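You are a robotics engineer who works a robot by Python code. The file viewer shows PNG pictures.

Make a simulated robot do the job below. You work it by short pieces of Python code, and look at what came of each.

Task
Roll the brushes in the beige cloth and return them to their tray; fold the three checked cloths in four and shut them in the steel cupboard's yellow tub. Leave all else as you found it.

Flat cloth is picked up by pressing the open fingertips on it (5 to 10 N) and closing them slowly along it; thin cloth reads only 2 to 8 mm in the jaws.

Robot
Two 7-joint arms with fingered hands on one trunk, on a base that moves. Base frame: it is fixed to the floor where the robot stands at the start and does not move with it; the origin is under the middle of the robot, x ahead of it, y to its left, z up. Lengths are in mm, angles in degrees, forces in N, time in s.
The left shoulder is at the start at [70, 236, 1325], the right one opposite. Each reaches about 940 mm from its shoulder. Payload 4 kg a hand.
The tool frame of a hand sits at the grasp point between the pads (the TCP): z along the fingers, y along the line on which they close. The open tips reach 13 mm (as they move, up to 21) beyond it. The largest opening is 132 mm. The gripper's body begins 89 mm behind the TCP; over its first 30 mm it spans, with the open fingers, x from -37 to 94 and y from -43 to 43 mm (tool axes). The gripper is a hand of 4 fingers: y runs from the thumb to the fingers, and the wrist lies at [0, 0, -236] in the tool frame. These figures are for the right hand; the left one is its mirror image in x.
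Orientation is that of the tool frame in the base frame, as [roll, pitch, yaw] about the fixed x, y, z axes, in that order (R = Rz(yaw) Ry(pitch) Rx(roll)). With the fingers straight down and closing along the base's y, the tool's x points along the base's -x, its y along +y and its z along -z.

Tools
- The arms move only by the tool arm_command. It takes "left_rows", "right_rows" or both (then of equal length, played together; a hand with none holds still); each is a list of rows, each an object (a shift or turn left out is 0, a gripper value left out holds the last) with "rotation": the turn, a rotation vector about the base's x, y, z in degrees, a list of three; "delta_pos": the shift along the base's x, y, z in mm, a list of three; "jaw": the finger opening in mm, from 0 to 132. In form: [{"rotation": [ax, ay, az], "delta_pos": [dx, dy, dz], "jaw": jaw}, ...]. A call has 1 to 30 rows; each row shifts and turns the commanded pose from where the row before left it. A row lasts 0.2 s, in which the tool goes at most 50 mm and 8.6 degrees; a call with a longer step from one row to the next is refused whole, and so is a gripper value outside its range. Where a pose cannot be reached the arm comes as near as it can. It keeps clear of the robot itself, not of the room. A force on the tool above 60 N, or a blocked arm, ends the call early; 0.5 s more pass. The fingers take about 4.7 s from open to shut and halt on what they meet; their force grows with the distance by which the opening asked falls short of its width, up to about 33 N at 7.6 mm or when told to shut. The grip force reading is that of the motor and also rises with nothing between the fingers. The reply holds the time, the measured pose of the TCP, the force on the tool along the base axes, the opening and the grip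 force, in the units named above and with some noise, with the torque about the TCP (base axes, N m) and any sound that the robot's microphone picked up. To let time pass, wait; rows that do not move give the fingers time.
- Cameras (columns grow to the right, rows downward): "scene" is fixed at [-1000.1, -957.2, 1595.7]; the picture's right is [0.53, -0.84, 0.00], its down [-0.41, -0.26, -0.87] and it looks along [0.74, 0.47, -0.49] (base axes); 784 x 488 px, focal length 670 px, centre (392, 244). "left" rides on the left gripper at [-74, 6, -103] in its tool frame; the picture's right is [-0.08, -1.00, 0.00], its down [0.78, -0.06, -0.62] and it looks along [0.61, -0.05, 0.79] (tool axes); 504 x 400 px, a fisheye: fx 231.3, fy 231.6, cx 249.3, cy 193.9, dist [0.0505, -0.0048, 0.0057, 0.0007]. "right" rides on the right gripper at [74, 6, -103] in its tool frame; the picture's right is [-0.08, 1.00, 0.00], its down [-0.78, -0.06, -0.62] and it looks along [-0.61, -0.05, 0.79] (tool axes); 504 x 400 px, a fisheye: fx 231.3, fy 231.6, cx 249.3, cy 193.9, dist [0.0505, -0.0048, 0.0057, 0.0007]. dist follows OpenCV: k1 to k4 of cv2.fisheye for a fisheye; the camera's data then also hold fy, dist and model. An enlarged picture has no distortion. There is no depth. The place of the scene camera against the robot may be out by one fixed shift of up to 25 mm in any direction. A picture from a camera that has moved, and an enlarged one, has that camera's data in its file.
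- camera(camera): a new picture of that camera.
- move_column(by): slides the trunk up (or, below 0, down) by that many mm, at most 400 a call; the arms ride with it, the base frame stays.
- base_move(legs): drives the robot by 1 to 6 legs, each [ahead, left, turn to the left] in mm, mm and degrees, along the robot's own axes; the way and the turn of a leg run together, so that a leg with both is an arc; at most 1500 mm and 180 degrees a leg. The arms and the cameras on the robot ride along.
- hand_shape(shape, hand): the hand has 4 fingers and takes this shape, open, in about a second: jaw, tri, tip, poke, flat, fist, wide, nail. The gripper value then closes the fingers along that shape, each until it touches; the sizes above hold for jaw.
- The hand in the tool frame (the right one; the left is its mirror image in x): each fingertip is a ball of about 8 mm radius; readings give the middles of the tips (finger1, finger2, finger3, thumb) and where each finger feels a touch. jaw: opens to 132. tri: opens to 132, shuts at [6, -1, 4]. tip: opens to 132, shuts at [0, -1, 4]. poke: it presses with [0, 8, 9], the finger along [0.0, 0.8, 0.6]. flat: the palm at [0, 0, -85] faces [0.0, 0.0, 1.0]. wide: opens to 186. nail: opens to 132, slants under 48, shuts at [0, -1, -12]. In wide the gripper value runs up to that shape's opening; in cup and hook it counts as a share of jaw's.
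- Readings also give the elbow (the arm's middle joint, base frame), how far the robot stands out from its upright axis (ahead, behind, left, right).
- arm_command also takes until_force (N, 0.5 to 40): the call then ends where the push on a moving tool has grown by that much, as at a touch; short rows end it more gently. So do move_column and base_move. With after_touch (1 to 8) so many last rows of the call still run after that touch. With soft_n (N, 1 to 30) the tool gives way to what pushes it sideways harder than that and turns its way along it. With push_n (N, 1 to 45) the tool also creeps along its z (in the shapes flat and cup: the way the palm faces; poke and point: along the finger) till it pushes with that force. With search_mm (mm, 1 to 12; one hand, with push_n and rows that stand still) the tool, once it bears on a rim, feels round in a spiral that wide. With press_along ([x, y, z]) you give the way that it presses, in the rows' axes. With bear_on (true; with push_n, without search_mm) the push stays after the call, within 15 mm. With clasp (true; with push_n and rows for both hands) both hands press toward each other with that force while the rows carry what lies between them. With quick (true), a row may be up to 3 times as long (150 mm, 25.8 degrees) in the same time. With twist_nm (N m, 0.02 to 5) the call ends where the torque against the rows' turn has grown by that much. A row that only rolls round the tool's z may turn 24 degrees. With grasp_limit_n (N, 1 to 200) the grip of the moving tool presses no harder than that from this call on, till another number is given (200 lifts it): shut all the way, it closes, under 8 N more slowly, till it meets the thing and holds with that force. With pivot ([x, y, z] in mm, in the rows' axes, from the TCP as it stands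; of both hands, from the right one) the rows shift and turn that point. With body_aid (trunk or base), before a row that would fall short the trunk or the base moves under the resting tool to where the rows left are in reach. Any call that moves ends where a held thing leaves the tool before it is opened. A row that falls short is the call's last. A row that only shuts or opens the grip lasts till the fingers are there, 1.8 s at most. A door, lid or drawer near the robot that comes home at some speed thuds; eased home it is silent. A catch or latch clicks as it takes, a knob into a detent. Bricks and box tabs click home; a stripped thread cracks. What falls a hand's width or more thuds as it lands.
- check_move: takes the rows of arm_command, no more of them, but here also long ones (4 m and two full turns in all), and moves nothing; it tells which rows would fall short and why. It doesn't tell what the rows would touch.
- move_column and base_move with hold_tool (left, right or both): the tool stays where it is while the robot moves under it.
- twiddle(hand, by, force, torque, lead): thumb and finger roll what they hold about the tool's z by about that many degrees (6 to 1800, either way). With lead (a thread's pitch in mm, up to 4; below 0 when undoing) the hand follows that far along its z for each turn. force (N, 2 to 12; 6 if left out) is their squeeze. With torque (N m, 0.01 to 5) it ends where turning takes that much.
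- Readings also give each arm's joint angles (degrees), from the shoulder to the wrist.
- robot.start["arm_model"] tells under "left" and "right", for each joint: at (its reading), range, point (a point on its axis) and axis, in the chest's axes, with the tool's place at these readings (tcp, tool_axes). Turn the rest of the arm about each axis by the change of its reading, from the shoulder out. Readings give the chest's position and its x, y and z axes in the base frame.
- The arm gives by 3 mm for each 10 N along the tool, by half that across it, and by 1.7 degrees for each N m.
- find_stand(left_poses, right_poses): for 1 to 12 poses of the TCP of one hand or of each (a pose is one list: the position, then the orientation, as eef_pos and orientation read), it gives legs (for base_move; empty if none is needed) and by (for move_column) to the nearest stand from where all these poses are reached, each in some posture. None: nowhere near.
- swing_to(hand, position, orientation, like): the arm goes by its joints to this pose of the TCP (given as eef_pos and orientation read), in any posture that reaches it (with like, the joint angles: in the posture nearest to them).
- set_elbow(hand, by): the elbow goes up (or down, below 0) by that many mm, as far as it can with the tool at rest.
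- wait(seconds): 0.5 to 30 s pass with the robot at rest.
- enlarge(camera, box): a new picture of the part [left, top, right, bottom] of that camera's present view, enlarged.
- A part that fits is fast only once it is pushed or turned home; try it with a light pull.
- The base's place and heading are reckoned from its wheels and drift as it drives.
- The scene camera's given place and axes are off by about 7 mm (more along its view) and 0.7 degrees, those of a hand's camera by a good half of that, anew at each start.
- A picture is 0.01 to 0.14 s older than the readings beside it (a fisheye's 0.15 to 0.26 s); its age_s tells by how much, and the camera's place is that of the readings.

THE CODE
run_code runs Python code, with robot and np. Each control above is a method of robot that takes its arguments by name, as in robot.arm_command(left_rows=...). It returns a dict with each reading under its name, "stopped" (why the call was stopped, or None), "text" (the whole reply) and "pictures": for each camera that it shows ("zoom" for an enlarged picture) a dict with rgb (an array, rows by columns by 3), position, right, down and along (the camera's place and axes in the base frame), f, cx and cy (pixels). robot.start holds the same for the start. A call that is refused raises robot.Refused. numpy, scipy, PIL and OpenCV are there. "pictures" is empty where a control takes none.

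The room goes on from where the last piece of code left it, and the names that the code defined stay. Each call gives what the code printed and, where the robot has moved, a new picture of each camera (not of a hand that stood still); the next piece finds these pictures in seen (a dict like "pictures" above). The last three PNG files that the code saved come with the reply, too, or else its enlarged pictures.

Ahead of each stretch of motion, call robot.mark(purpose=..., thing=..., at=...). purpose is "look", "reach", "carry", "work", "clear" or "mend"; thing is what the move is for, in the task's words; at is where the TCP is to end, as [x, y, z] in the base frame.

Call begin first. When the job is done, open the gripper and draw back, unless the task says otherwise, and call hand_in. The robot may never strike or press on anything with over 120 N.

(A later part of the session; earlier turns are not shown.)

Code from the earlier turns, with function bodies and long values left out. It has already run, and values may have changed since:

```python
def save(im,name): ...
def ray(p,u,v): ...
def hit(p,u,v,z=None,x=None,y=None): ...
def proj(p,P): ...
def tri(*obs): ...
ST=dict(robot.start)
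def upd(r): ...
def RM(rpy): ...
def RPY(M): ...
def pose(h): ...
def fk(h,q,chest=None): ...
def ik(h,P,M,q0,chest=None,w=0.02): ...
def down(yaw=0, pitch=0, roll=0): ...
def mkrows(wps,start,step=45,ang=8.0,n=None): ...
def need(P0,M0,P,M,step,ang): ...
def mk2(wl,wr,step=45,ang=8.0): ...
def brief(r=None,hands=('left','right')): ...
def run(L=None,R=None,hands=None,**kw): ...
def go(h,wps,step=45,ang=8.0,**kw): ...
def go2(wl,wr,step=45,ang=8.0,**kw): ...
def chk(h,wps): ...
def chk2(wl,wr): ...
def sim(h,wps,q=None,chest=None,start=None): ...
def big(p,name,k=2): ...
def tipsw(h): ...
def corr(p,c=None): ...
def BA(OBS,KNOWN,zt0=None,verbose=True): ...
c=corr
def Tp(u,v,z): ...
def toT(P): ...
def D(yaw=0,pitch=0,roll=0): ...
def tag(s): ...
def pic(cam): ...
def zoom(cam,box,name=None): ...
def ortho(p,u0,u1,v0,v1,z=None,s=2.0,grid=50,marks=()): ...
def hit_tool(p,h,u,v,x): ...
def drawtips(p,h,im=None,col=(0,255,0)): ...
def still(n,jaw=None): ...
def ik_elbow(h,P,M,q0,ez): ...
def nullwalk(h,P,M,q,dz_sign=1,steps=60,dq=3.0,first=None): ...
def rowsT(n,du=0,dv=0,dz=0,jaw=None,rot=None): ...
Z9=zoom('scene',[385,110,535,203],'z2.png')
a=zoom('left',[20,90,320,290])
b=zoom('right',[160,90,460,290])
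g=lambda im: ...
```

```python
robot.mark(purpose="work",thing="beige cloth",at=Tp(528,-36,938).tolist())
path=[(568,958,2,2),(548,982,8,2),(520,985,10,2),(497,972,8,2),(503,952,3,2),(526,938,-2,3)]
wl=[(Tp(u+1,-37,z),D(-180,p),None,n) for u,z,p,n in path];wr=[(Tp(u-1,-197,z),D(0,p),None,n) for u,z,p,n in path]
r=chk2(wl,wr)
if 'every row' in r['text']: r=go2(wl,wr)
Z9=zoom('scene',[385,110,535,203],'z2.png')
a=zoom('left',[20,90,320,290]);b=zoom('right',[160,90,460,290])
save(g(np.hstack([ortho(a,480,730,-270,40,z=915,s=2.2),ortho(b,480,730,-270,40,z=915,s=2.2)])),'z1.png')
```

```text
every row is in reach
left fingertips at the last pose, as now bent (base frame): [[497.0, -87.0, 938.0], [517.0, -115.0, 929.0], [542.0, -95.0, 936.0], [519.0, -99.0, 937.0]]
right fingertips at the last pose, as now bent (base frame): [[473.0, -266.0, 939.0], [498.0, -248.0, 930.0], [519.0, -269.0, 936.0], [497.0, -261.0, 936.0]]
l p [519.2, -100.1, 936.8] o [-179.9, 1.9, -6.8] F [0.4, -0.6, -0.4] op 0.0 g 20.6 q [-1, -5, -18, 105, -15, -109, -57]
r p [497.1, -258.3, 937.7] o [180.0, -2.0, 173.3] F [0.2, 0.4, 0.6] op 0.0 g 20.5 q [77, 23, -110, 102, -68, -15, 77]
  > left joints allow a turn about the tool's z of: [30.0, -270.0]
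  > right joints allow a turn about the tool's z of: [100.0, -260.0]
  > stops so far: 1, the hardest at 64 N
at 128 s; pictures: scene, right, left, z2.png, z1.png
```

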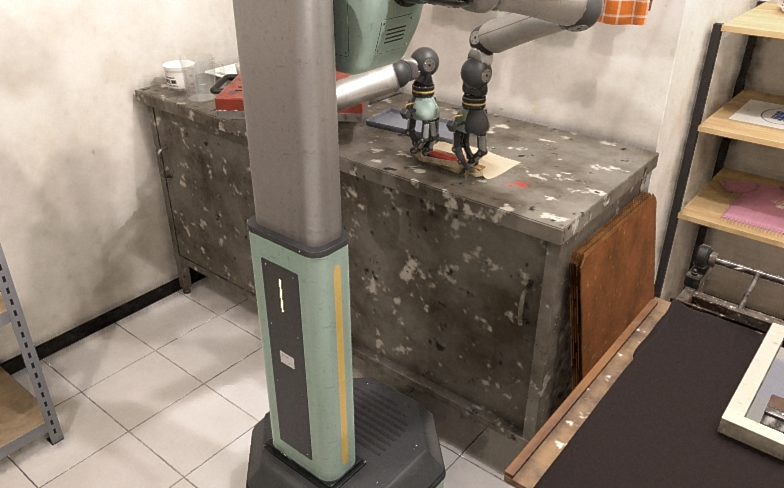

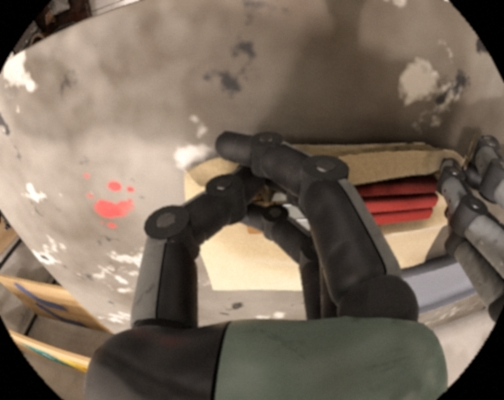

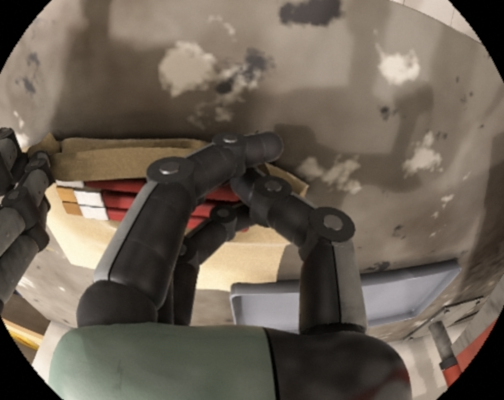

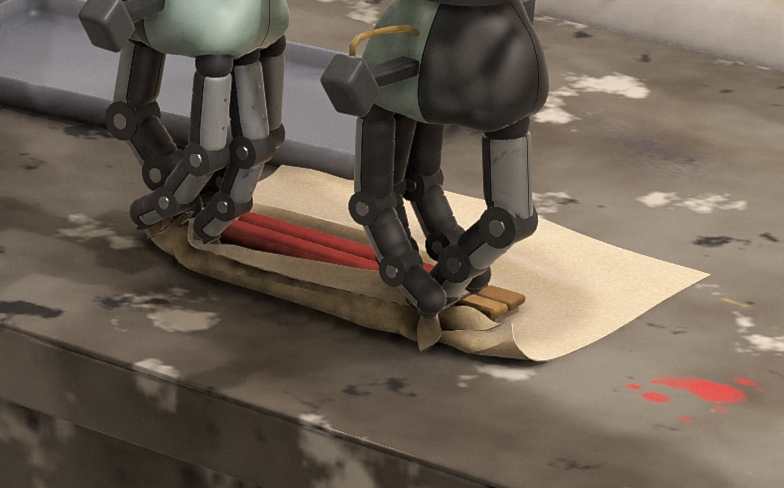

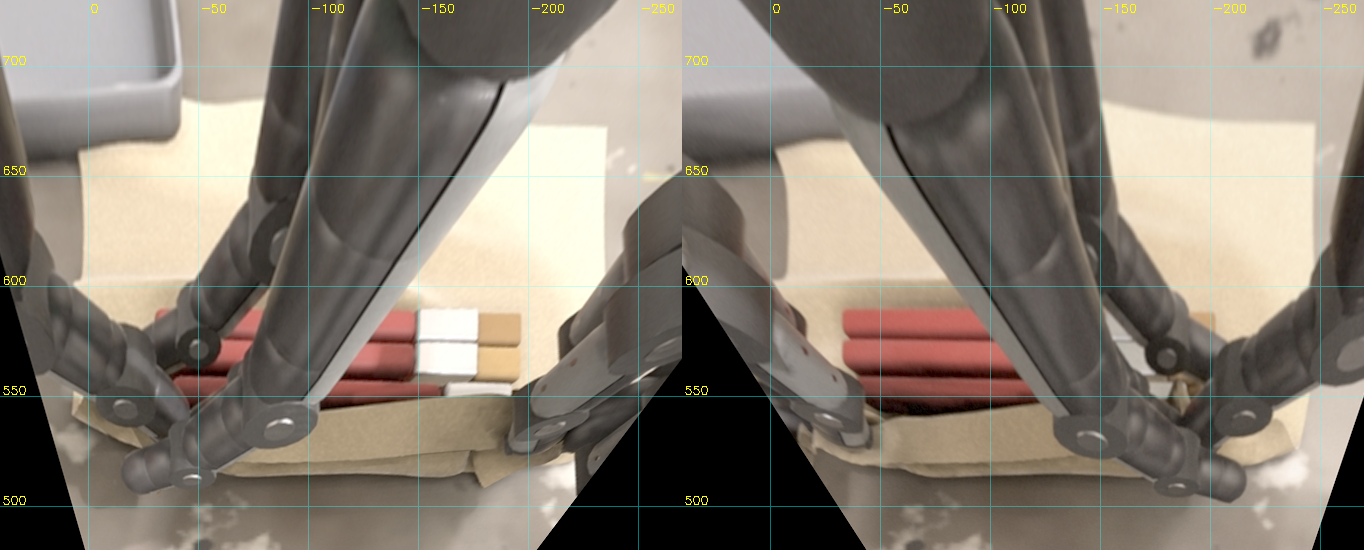

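```python
r=go2([(Tp(545,-37,937),D(-180,-3),None,2)],[(Tp(543,-197,937),D(0,-3),None,2)])
robot.mark(purpose="clear",thing="beige cloth",at=Tp(600,-35,965).tolist())
L=still(2,30)+rowsT(3,du=30,dv=2,dz=3,jaw=30)+rowsT(2,du=25,dz=28,jaw=30,rot=[0,-5,0])
R=still(2,30)+rowsT(3,du=30,dv=-2,dz=3,jaw=30)+rowsT(2,du=25,dz=28,jaw=30,rot=[0,-5,0])
r=run(L,R)
Z9=zoom('scene',[385,110,535,203],'z2.png')
a=pic('left');b=pic('right')
save(g(np.hstack([ortho(a,480,730,-270,40,z=915,s=2.2),ortho(b,480,730,-270,40,z=915,s=2.2)])),'z1.png')
```

```text
l p [536.8, -102.6, 938.0] o [180.0, 2.9, -6.8] F [0.3, -0.8, -0.2] op 0.0 g 20.1 q [2, -7, -16, 102, -15, -109, -59]
r p [515.5, -261.7, 937.3] o [180.0, -3.2, 173.2] F [0.1, 0.9, 0.4] op 0.0 g 20.4 q [77, 22, -110, 97, -68, -12, 74]
  > left joints allow a turn about the tool's z of: [20.0, -270.0]
  > right joints allow a turn about the tool's z of: [100.0, -260.0]
  > stops so far: 1, the hardest at 64 N
l p [591.2, -106.9, 968.5] o [179.9, -1.8, -6.9] F [0.4, -0.4, -0.4] op 29.8 g 0.0 q [9, -7, -15, 99, -15, -108, -60]
r p [570.3, -270.7, 967.9] o [-179.8, 1.6, 173.0] F [-0.1, 0.3, 0.3] op 30.5 g 0.1 q [82, 22, -109, 94, -68, -11, 72]
  > left joints allow a turn about the tool's z of: [20.0, -270.0]
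  > right joints allow a turn about the tool's z of: [100.0, -260.0]
  > stops so far: 1, the hardest at 64 N
at 132 s; pictures: scene, right, left, z2.png, z1.png
```

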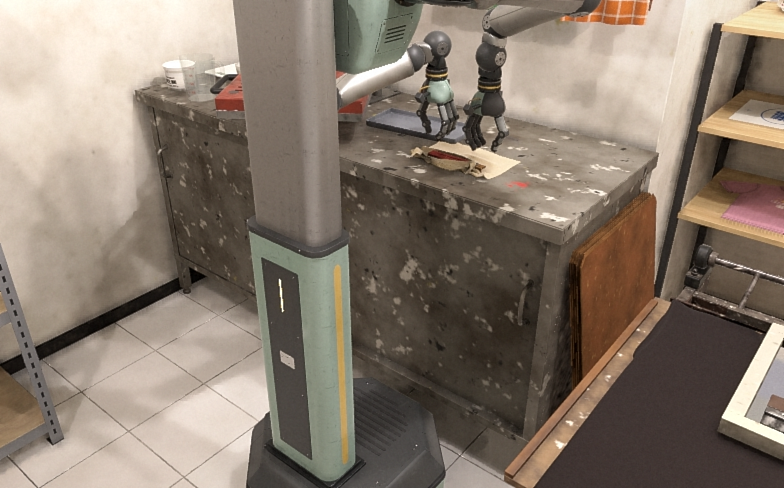

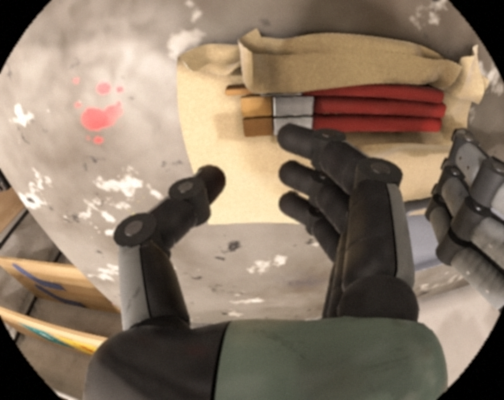

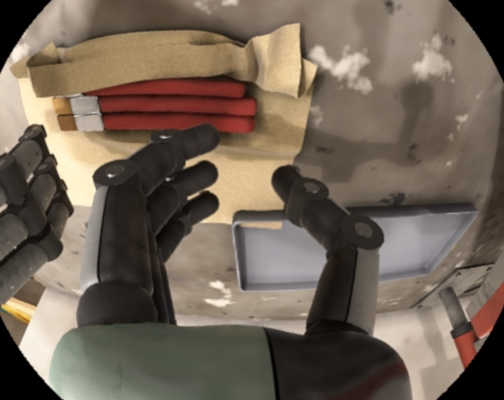

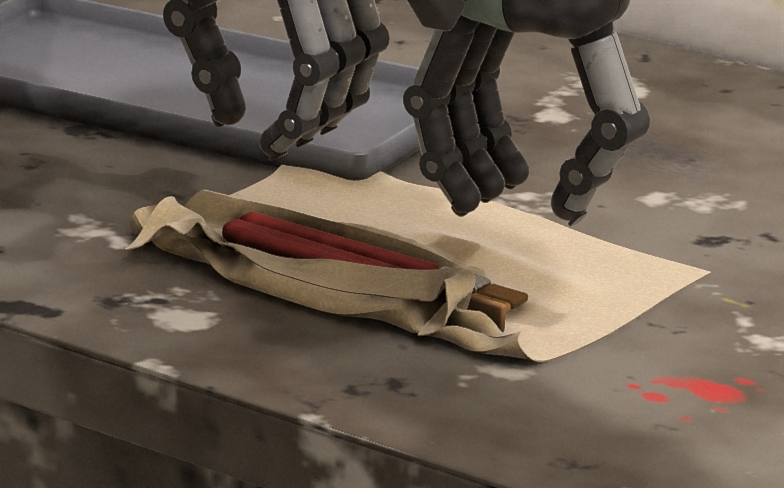

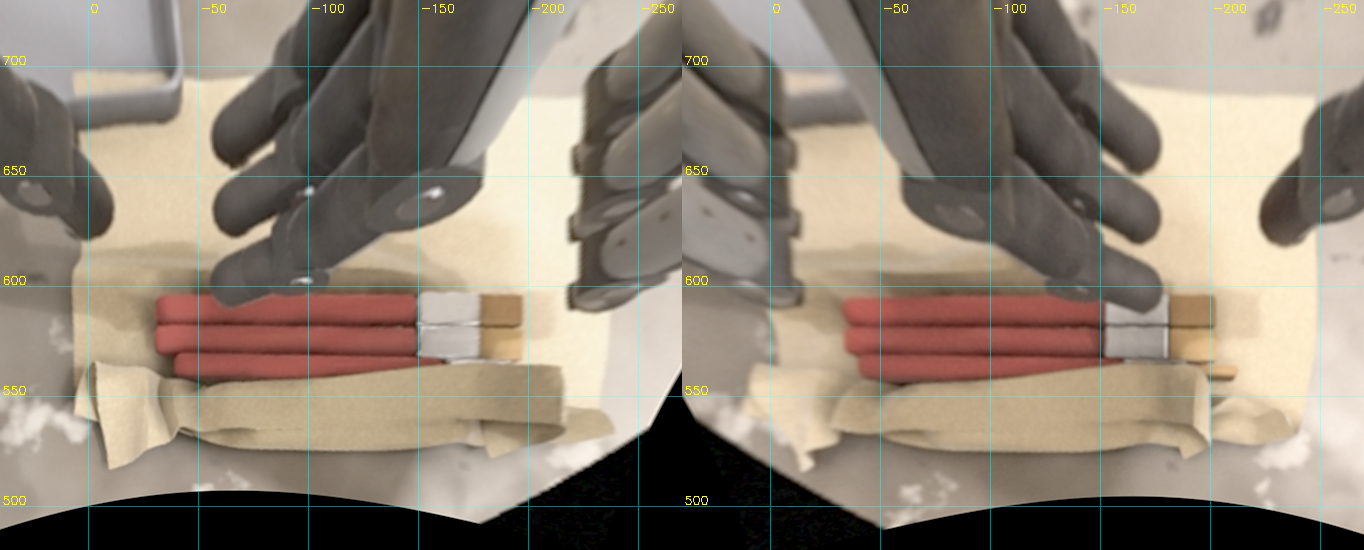

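```python
robot.mark(purpose="mend",thing="beige cloth",at=Tp(490,-40,922).tolist())
path=[(603,931,3),(560,930,3),(522,929,3),(505,922,2),(478,921,2)]
wl=[(Tp(u,-40,z),D(-180,0),45,n) for u,z,n in path];wr=[(Tp(u,-186,z),D(0,0),45,n) for u,z,n in path]
r=chk2(wl,wr)
if 'every row' in r['text']: r=go2(wl,wr)
Z9=zoom('scene',[370,115,520,208],'z2.png')
a=pic('left');b=pic('right')
save(g(np.hstack([ortho(a,400,650,-270,40,z=905,s=2.2),ortho(b,400,650,-270,40,z=905,s=2.2)])),'z1.png')
```

```text
every row is in reach
left fingertips at the last pose, as now bent (base frame): [[444.0, -118.0, 916.0], [467.0, -120.0, 916.0], [490.0, -123.0, 916.0], [472.0, -73.0, 917.0]]
right fingertips at the last pose, as now bent (base frame): [[432.0, -217.0, 917.0], [454.0, -219.0, 917.0], [477.0, -222.0, 917.0], [449.0, -267.0, 919.0]]
l p [469.5, -96.9, 925.9] o [179.6, -0.7, -6.8] F [0.6, 1.3, 8.9] op 43.5 g 0.1 q [-9, -1, -22, 112, -16, -104, -53]
r p [452.1, -241.9, 922.3] o [179.9, 0.1, 173.0] F [0.3, 0.1, 0.2] op 44.2 g 0.0 q [74, 22, -112, 108, -67, -23, 84]
  > left joints allow a turn about the tool's z of: [70.0, -270.0]
  > right joints allow a turn about the tool's z of: [90.0, -270.0]
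  > stops so far: 1, the hardest at 64 N
at 136 s; pictures: scene, right, left, z2.png, z1.png
```

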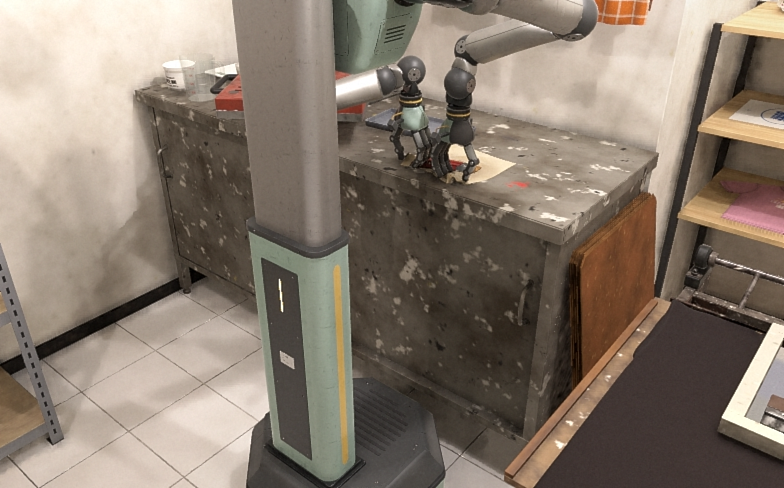

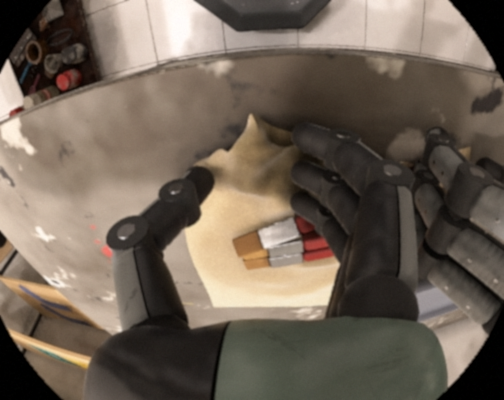

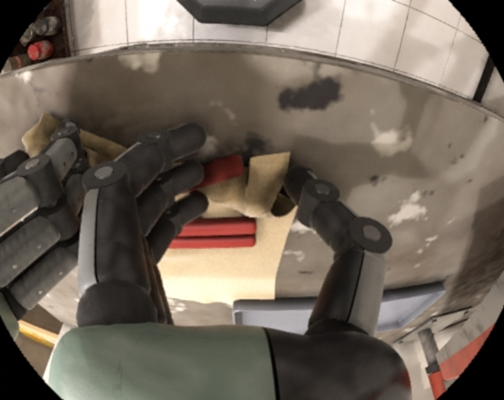

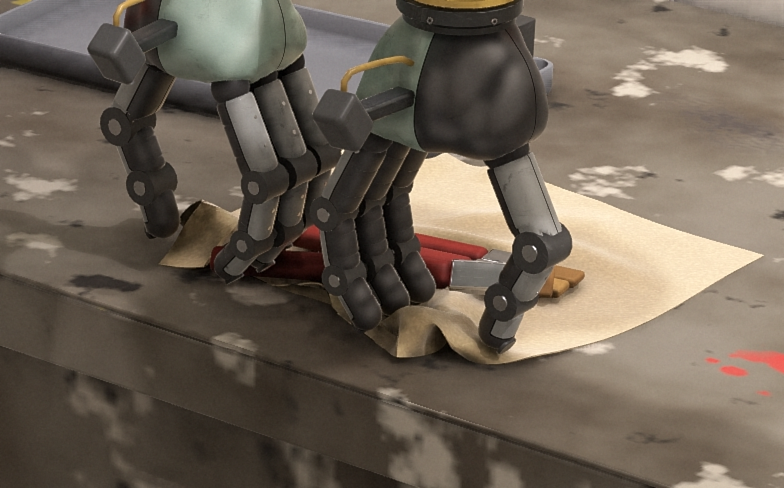

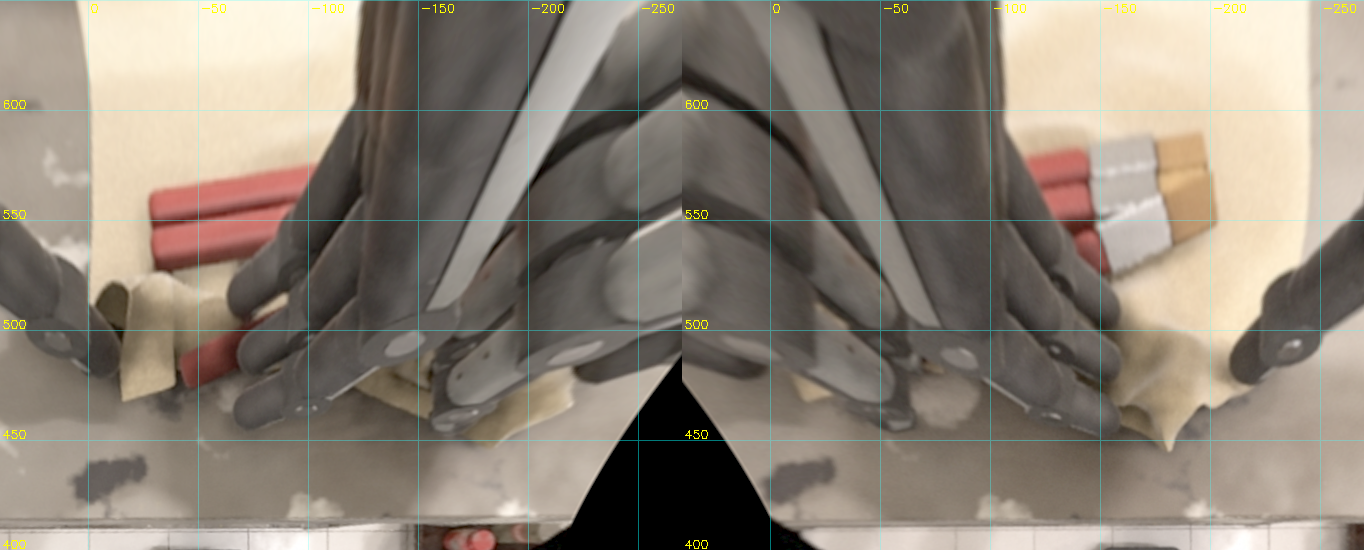

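```python
r=go2([(Tp(480,-36,945),D(-180,2),45,2),(Tp(500,-25,965),D(-180,6),45,2)],[(Tp(480,-192,945),D(0,2),45,2),(Tp(500,-225,965),D(0,6),45,2)])
Z9=zoom('scene',[370,115,520,208],'z2.png')
a=pic('left');b=pic('right')
save(g(np.hstack([ortho(a,400,700,-270,40,z=908,s=2.2),ortho(b,400,700,-270,40,z=908,s=2.2)])),'z1.png')
a=zoom('left',[30,50,330,290]);b=zoom('right',[170,50,470,290])
save(np.hstack([a['rgb'][::-1,::-1],b['rgb'][::-1,::-1]]),'z3.png')
```

```text
l p [492.7, -85.6, 960.5] o [-179.5, -5.3, -7.1] F [0.0, -0.4, -0.2] op 44.2 g 0.1 q [-7, 1, -22, 118, -16, -106, -53]
r p [468.1, -284.8, 964.3] o [-180.0, 6.1, 173.0] F [0.5, 0.0, 0.7] op 44.8 g 0.0 q [79, 30, -112, 117, -69, -27, 86]
  > left joints allow a turn about the tool's z of: [80.0, -260.0]
  > right joints allow a turn about the tool's z of: [90.0, -270.0]
  > stops so far: 1, the hardest at 64 N
at 140 s; pictures: scene, right, left, z2.png, z1.png, z3.png
```

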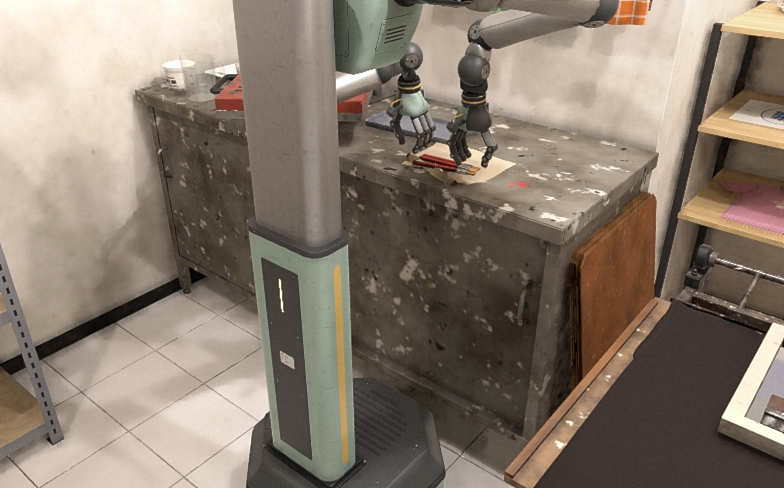

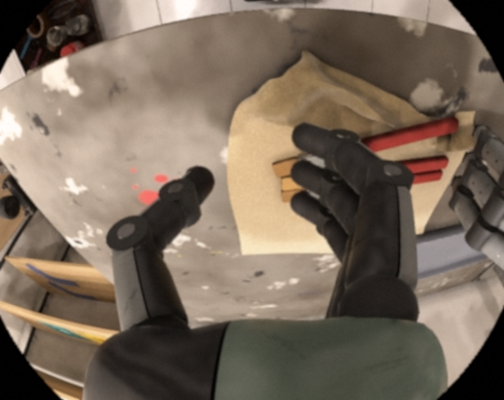

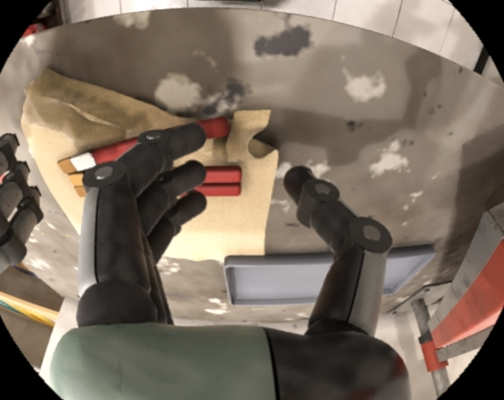

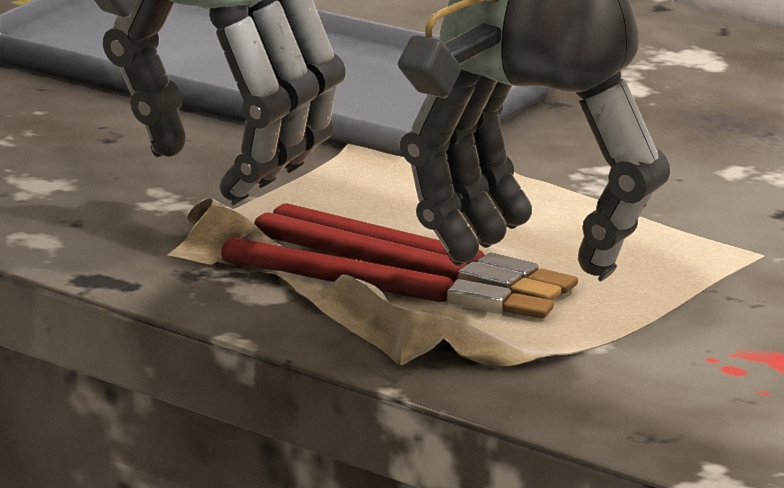

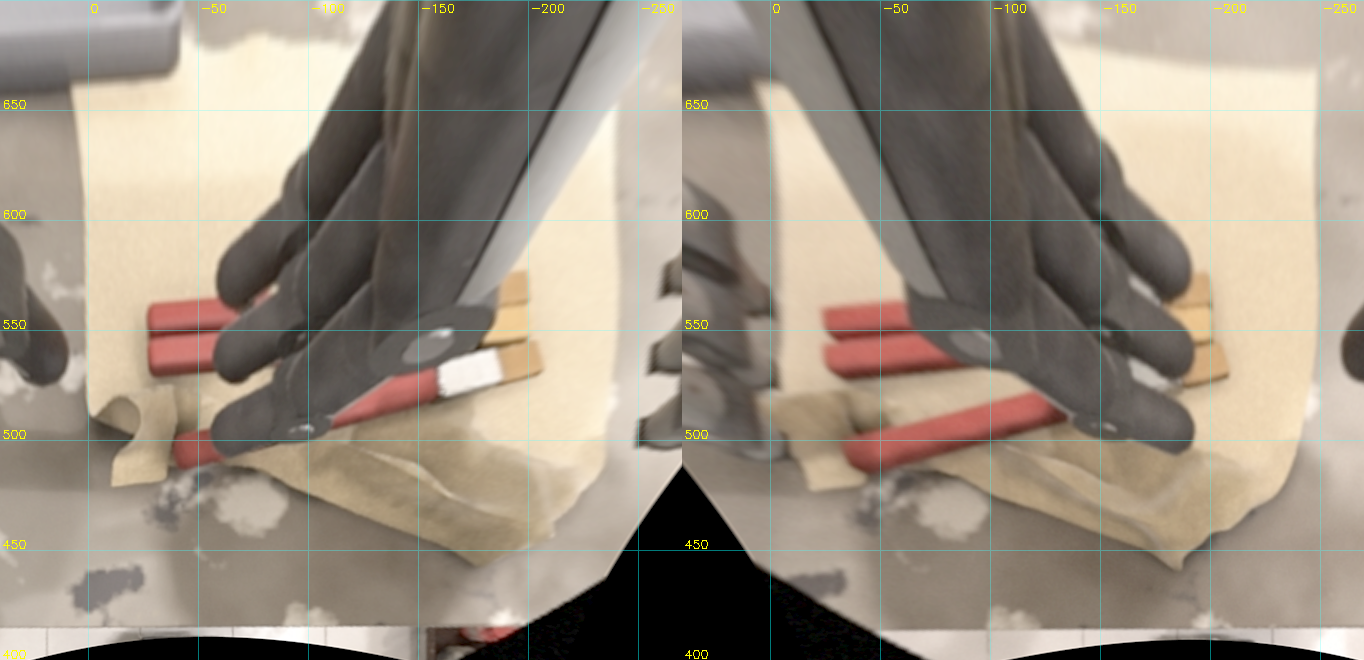

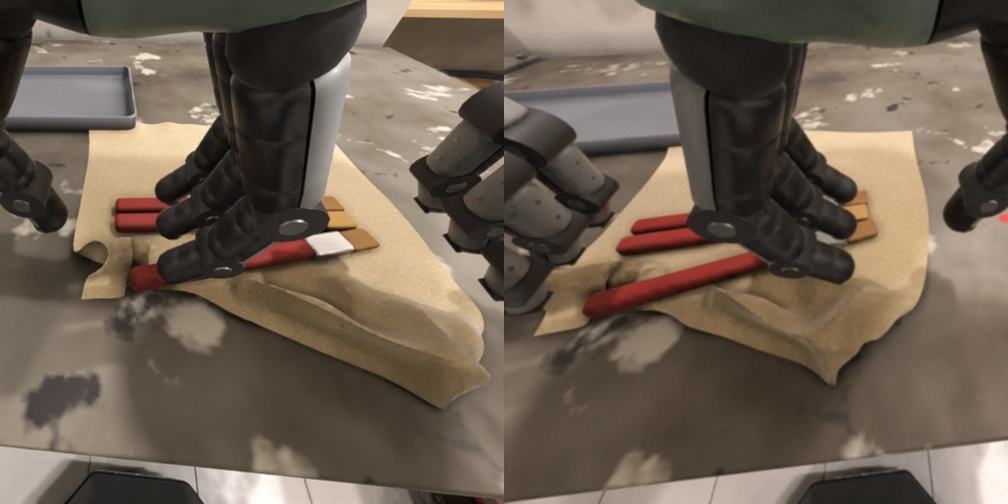

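```python
robot.mark(purpose="mend",thing="brushes",at=Tp(511,-102,924).tolist())
wl=[(Tp(503,-65,962),D(-130,3),24),(Tp(510,-102,945),D(-77,0),24)]
wr=[(Tp(480,-290,970),D(0,6),20),(Tp(465,-335,970),D(0,6),20)]
r=chk2(wl,wr)
r=go2(wl,wr)
L11=pic('left');save(ortho(L11,420,700,-260,40,z=916,s=2.5,marks=toT(tipsw('left'))),'z1.png');print(toT(tipsw('left')))
Z9=zoom('scene',[370,115,520,208],'z2.png')
```

```text
every row is in reach
left fingertips at the last pose, as now bent (base frame): [[527.0, -182.0, 940.0], [524.0, -159.0, 940.0], [523.0, -136.0, 940.0], [463.0, -166.0, 941.0]]
right fingertips at the last pose, as now bent (base frame): [[404.0, -354.0, 963.0], [426.0, -358.0, 965.0], [449.0, -360.0, 968.0], [419.0, -419.0, 966.0]]
l p [494.5, -163.0, 944.9] o [179.8, 0.0, 96.1] F [-0.4, 0.4, 0.3] op 24.5 g 0.0 q [6, 2, -42, 104, 17, -108, 38]
r p [421.9, -387.9, 970.0] o [179.9, 6.1, 172.9] F [0.4, -0.1, 0.4] op 20.0 g 0.0 q [80, 51, -116, 128, -64, -31, 72]
  > left joints allow a turn about the tool's z of: [120.0, -160.0]
  > right joints allow a turn about the tool's z of: [100.0, -250.0]
  > stops so far: 1, the hardest at 64 N
[[ 534.7 -120.5  939.8]
 [ 530.7  -97.8  940.4]
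 [ 524.7  -75.7  939.4]
 [ 488.9 -107.6  942. ]]
at 144 s; pictures: scene, right, left, z1.png, z2.png
```

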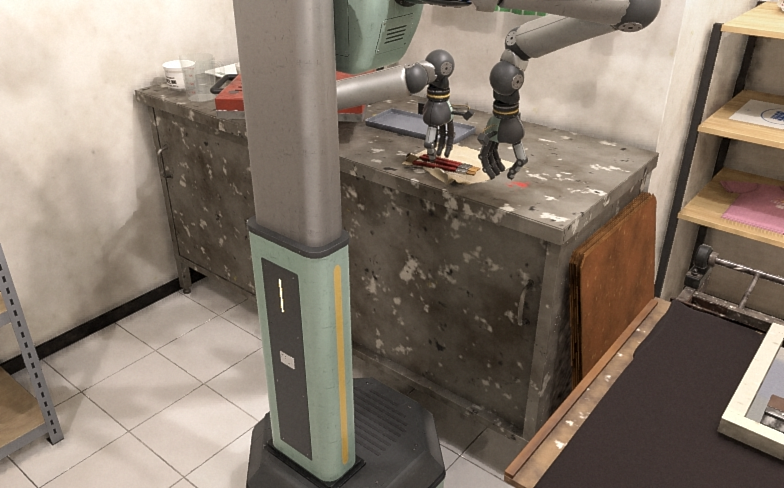

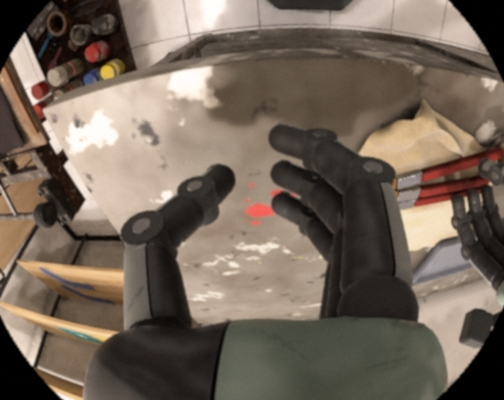

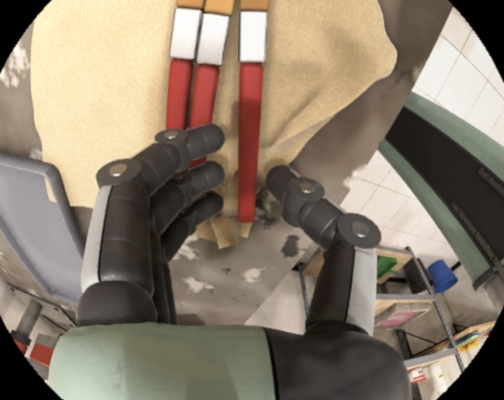

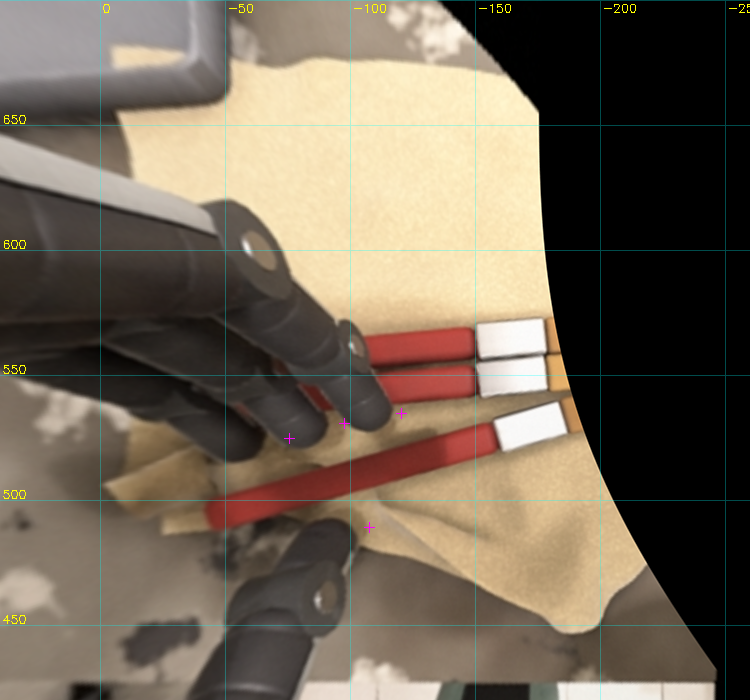

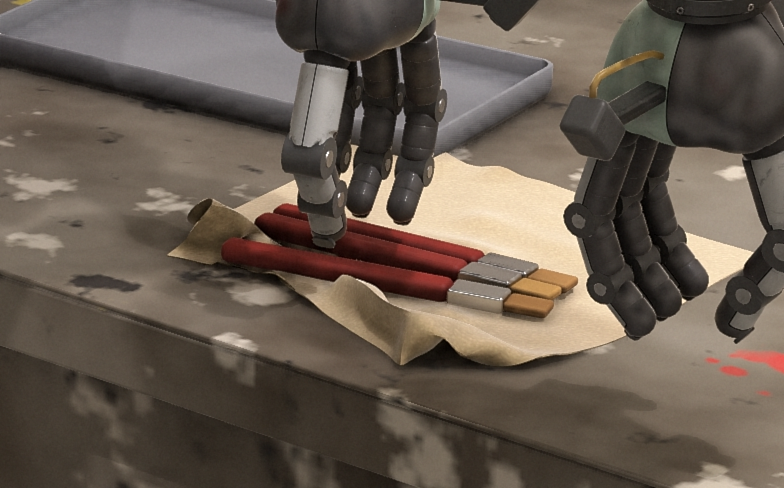

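```python
for n,o in dict(b2end=[(Z9,226,251),(L11,246,221)],b2fer=[(Z9,448,291),(L11,252,64)],b1fer=[(Z9,462,268),(L11,208,66)],b3fer=[(Z9,483,257),(L11,181,60)]).items():
    P,e=tri(*[(c(p),u,v) for p,u,v in o]);print(n,toT(P),e)
print(toT(hit(c(Z9),260,222,y=Tp(538,-30,0)[1])))
```

```text
b2end [491.4 -39.  910.3] [0.4, 0.4]
b2fer [ 524.4 -156.7  908.5] [0.3, 0.3]
b1fer [ 548.2 -148.9  911.4] [0.3, 0.3]
b3fer [ 564.5 -149.7  912.6] [0.6, 0.6]
[532.  -30.7 911.4]
at 144 s; pictures: none, as the robot has not moved
```

```python
Mg=D(-75,0)
r=go('left',[(Tp(508.5,-101,930),Mg,21,2)])
r=go('left',[(Tp(508.5,-101,914),Mg,None,6)],until_force=2.5)
P=toT(pose('left')[0]);print(P)
if P[2]<921:
    r=run(L=mkrows([(Tp(508.5,-101,P[2]+1),Mg,None,1)],pose('left'))+still(2,0),grasp_limit_n=10)
    if ST['left_opening']>6:
        r=go('left',[(Tp(510,-101,940),None,None,3)])
Z9=zoom('scene',[370,115,520,208],'z2.png')
```

```text
l p [492.6, -161.2, 930.4] o [180.0, -0.2, 98.1] F [-0.5, 0.1, 0.0] op 19.8 g 0.1 q [5, 2, -42, 103, 18, -106, 39]
  > left joints allow a turn about the tool's z of: [130.0, -160.0]
  > stops so far: 1, the hardest at 64 N
STOPPED: stopped in row 6 (left hand): the force on the tool changed by as much as was asked; the commanded pose now lies on the row's line, as far along as the tool got
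l p [492.8, -161.2, 916.7] o [180.0, -0.2, 98.1] F [-0.2, -0.2, 1.4] op 21.0 g 0.1 q [4, 2, -41, 101, 18, -104, 39]
  > left joints allow a turn about the tool's z of: [130.0, -170.0]
  > stops so far: 1, the hardest at 64 N
  > stopped in row 6 (left hand): the force on the tool changed by as much as was asked; the commanded pose now lies on the row's line, as far along as the tool got
[ 508.6 -100.8  916.7]
l p [492.3, -161.3, 917.3] o [-179.8, 0.1, 98.1] F [0.1, 0.0, 0.4] op 9.0 g 10.9 q [4, 2, -41, 101, 18, -104, 38]
  > left joints allow a turn about the tool's z of: [130.0, -170.0]
  > stops so far: 1, the hardest at 64 N
l p [494.6, -161.8, 940.8] o [-179.8, 0.1, 98.1] F [-0.1, -0.2, 0.0] op 9.0 g 10.2 q [6, 2, -41, 104, 18, -107, 39]
  > left joints allow a turn about the tool's z of: [120.0, -160.0]
  > stops so far: 1, the hardest at 64 N
at 149 s; pictures: scene, left, z2.png
```

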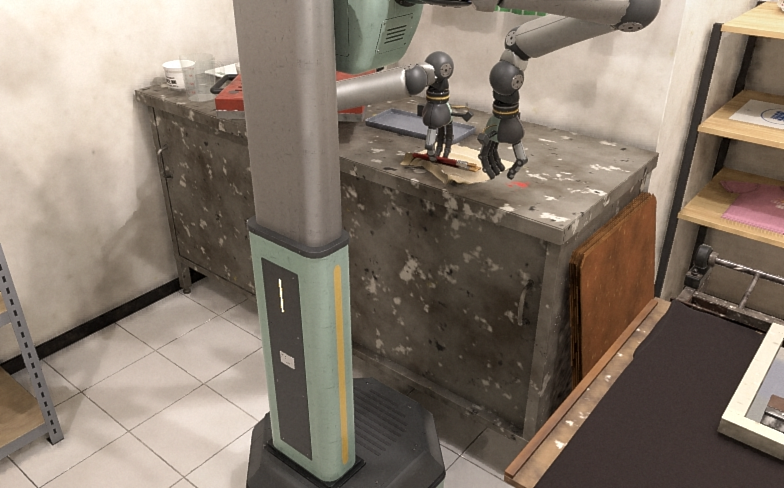

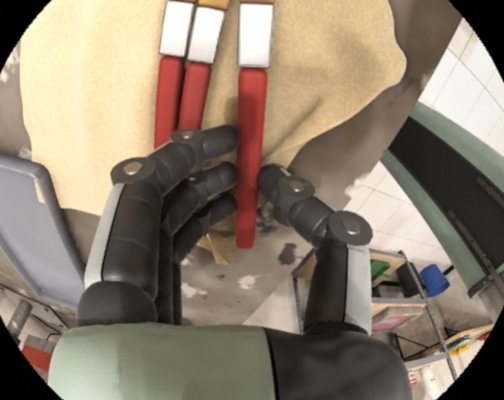

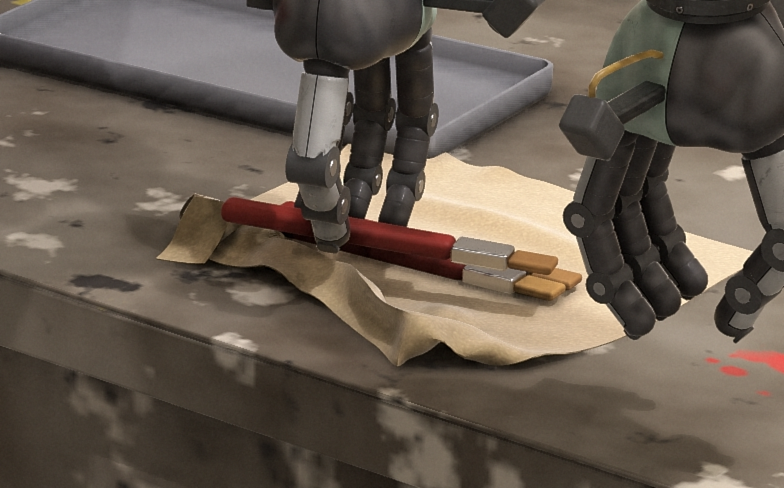

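```python
r=go('left',[(Tp(560,-98,942),D(-83,0),None,2),(Tp(602,-96,935),D(-90,0),None,2),(Tp(603,-96,925),D(-90,0),None,1)])
r=go('left',[(Tp(603,-96,913),D(-90,0),None,5)],until_force=1.8)
P=toT(pose('left')[0]);print(P)
rows=mkrows([(Tp(603,-96,P[2]+2.5),D(-90,0),None,1)],pose('left'))+still(1,18)
rows+=mkrows([(Tp(603,-96,938),D(-90,0),20,2),(Tp(575,-120,938),D(-90,0),82,6)],(Tp(603,-96,P[2]+2.5),D(-90,0)))+still(1,82)
r=run(L=rows)
L11=pic('left');save(ortho(L11,420,700,-260,40,z=914,s=2.5,marks=toT(tipsw('left'))),'z1.png');print(toT(tipsw('left')))
```

```text
l p [586.9, -167.8, 924.2] o [-179.9, 0.2, 83.1] F [0.2, 0.1, -0.1] op 9.0 g 9.8 q [14, -6, -30, 86, 10, -102, 20]
  > left joints allow a turn about the tool's z of: [40.0, -200.0]
  > stops so far: 1, the hardest at 64 N
STOPPED: stopped in row 5 (left hand): the force on the tool changed by as much as was asked; the commanded pose now lies on the row's line, as far along as the tool got
l p [587.1, -167.3, 916.6] o [180.0, 0.2, 83.1] F [-0.1, 0.2, 0.5] op 9.2 g 9.6 q [14, -6, -30, 86, 10, -100, 20]
  > left joints allow a turn about the tool's z of: [50.0, -200.0]
  > stops so far: 1, the hardest at 64 N
  > stopped in row 5 (left hand): the force on the tool changed by as much as was asked; the commanded pose now lies on the row's line, as far along as the tool got
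[602.9 -95.6 916.6]
l p [556.5, -188.3, 937.8] o [180.0, -0.6, 83.1] F [0.2, -0.1, 0.3] op 80.2 g 0.1 q [13, -5, -36, 91, 11, -104, 25]
  > left joints allow a turn about the tool's z of: [40.0, -190.0]
  > stops so far: 1, the hardest at 64 N
[[ 624.2 -142.6  932.3]
 [ 624.1 -119.8  932.5]
 [ 623.7  -96.9  932.1]
 [ 524.9 -120.3  933.5]]
at 155 s; pictures: scene, left, z1.png
```

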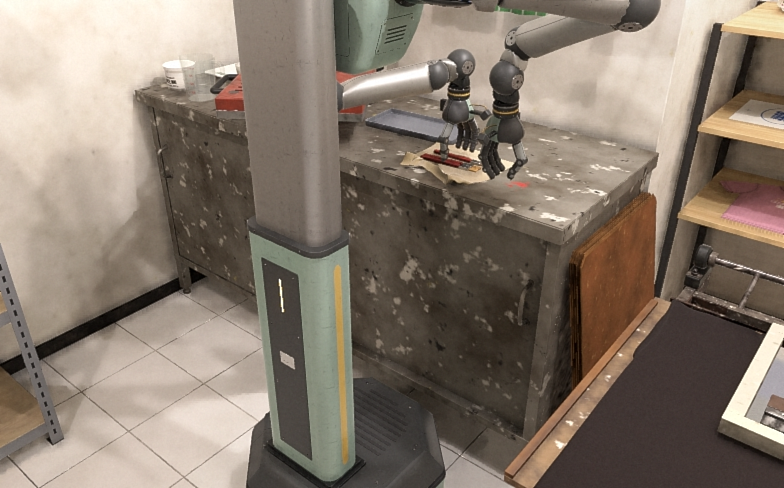

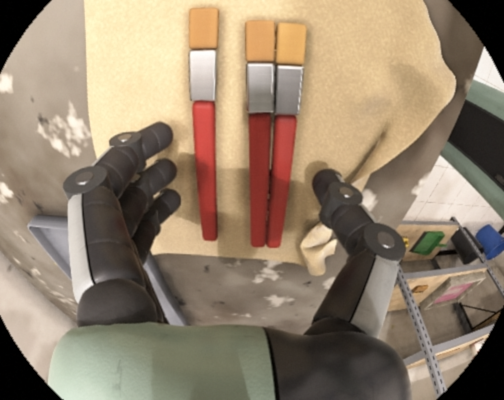

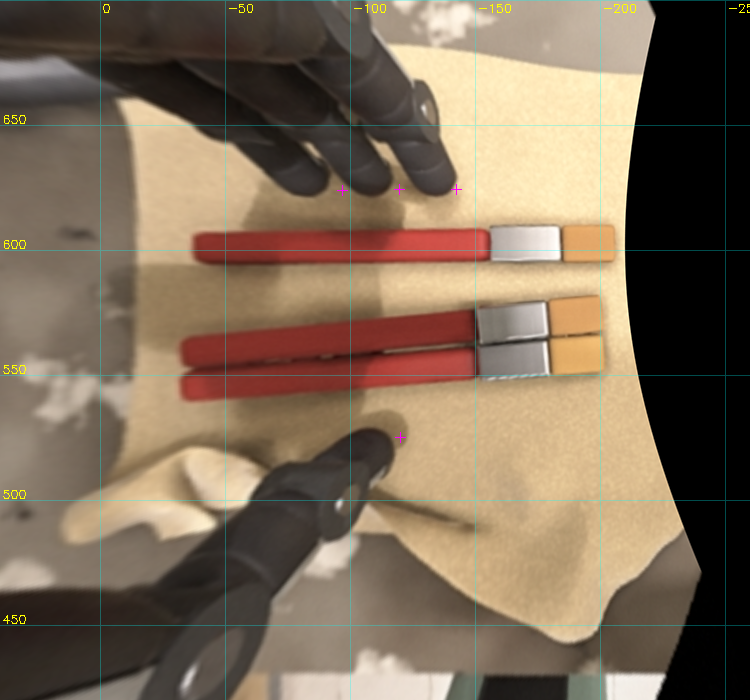

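```python
r=go('left',[(Tp(577,-120,919.5),D(-90,0),None,3)])
r=run(L=rowsT(6,du=10,jaw=44)+still(1,44))
rows=still(1,54)+mkrows([(Tp(587,-120,945),D(-90,0),54,2)],pose('left'))
r=run(L=rows)
L11=pic('left');save(ortho(L11,420,700,-260,40,z=914,s=2.5),'z1.png')
Z9=zoom('scene',[370,115,520,208],'z2.png')
```

```text
l p [558.0, -188.4, 919.6] o [179.9, 0.2, 83.1] F [0.1, 0.2, 0.1] op 80.2 g 0.0 q [12, -6, -34, 88, 11, -101, 24]
  > left joints allow a turn about the tool's z of: [40.0, -200.0]
  > stops so far: 1, the hardest at 64 N
l p [568.5, -190.1, 919.2] o [179.8, 0.2, 83.1] F [0.2, 0.0, 0.4] op 44.0 g 0.1 q [13, -6, -33, 86, 11, -101, 23]
  > left joints allow a turn about the tool's z of: [30.0, -200.0]
  > stops so far: 1, the hardest at 64 N
l p [567.8, -188.7, 944.4] o [179.8, 0.2, 83.1] F [0.1, 0.1, 0.1] op 53.2 g 0.1 q [14, -6, -34, 90, 11, -105, 24]
  > left joints allow a turn about the tool's z of: [20.0, -190.0]
  > stops so far: 1, the hardest at 64 N
at 160 s; pictures: scene, left, z1.png, z2.png
```

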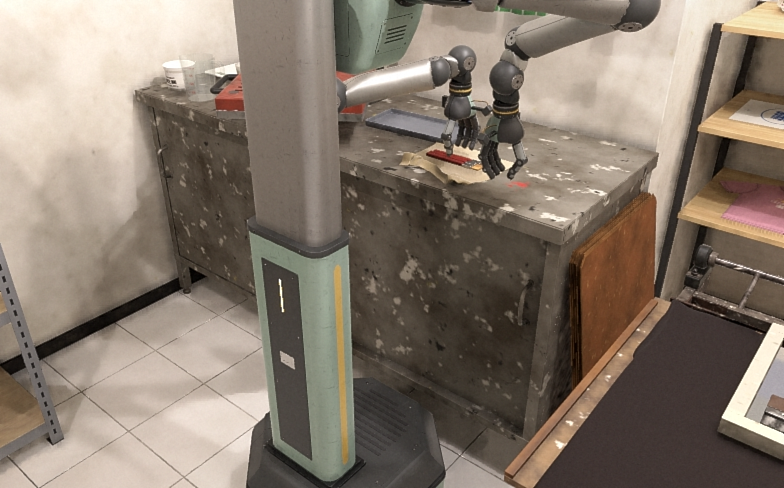

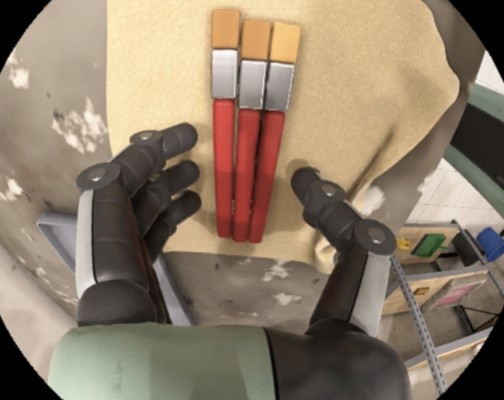

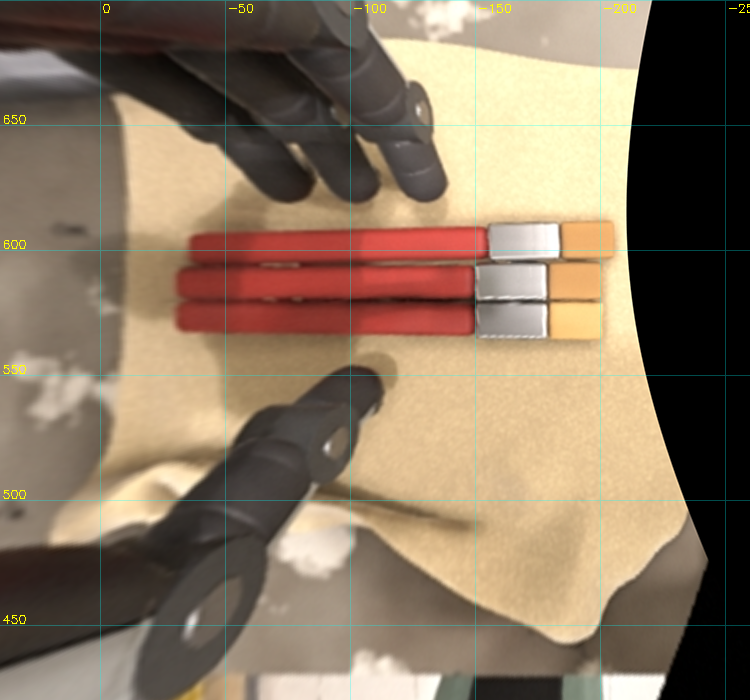

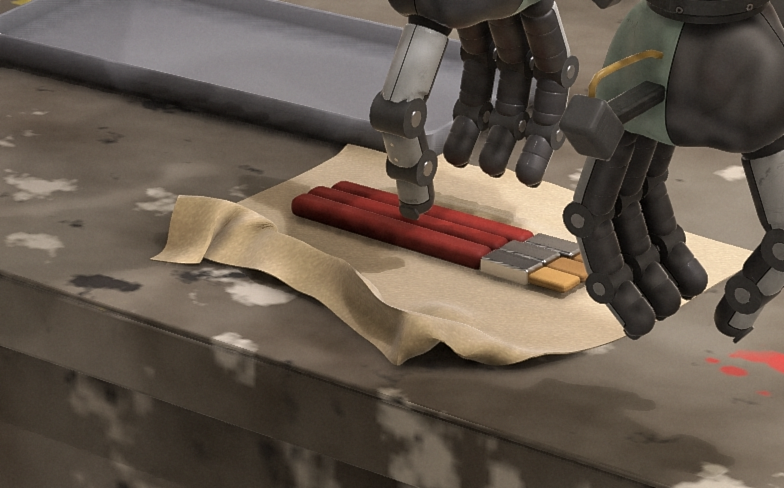

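```python
print([toT(hit(c(Z9),u,v,z=903)) for u,v in((150,260),(200,264),(400,365),(348,145))])
robot.mark(purpose="mend",thing="beige cloth",at=Tp(468,-28,917).tolist())
wl=[(Tp(520,-60,958),D(-90,0),20),(Tp(466,-28,950),D(-90,-3),20),(Tp(468,-28,930),D(-90,-5),20,2)]
wr=[(Tp(530,-330,965),D(90,3),6),(Tp(587,-240,950),D(170,0),6),(Tp(587,-228,924),D(180,0),6,2)]
r=chk2(wl,wr)
if 'every row' in r['text']: r=go2(wl,wr,ang=8.4)
print(toT(tipsw('left')),toT(tipsw('right')))
Z9=zoom('scene',[370,115,520,208],'z2.png')
a=pic('left');b=pic('right')
save(g(np.hstack([ortho(a,400,700,-270,40,z=904,s=2.2,marks=toT(tipsw('left'))),ortho(b,400,700,-300,10,z=904,s=2.2,marks=toT(tipsw('right')))])),'z1.png')
```

```text
[array([470.1,  -5.9, 903. ]), array([482.5, -29.3, 903. ]), array([ 444. , -183.4,  903. ]), array([672.7,  13.2, 903. ])]
every row is in reach
left fingertips at the last pose, as now bent (base frame): [[493.0, -111.0, 922.0], [495.0, -88.0, 923.0], [498.0, -65.0, 923.0], [425.0, -80.0, 930.0]]
right fingertips at the last pose, as now bent (base frame): [[576.0, -317.0, 919.0], [553.0, -314.0, 918.0], [530.0, -312.0, 919.0], [558.0, -278.0, 921.0]]
l p [461.8, -84.2, 930.7] o [-174.7, -0.1, 83.2] F [0.1, 0.1, 0.1] op 21.8 g 0.0 q [-4, 5, -30, 112, 12, -111, 19]
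r p [555.6, -295.9, 925.1] o [-179.6, 0.0, -6.7] F [1.0, -0.6, 0.7] op 6.2 g 0.1 q [85, 21, -124, 93, -55, -6, -109]
  > left joints allow a turn about the tool's z of: [120.0, -170.0]
  > right joints allow a turn about the tool's z of: [290.0, -70.0]
  > stops so far: 1, the hardest at 64 N
[[485.4 -50.9 924. ]
 [485.2 -27.7 923.9]
 [486.3  -5.1 925.3]
 [448.3 -27.9 929.6]] [[ 610.1 -238.6  918.4]
 [ 587.  -237.8  920.5]
 [ 563.8 -237.8  919.5]
 [ 586.9 -214.3  922.4]]
at 165 s; pictures: scene, right, left, z2.png, z1.png
```

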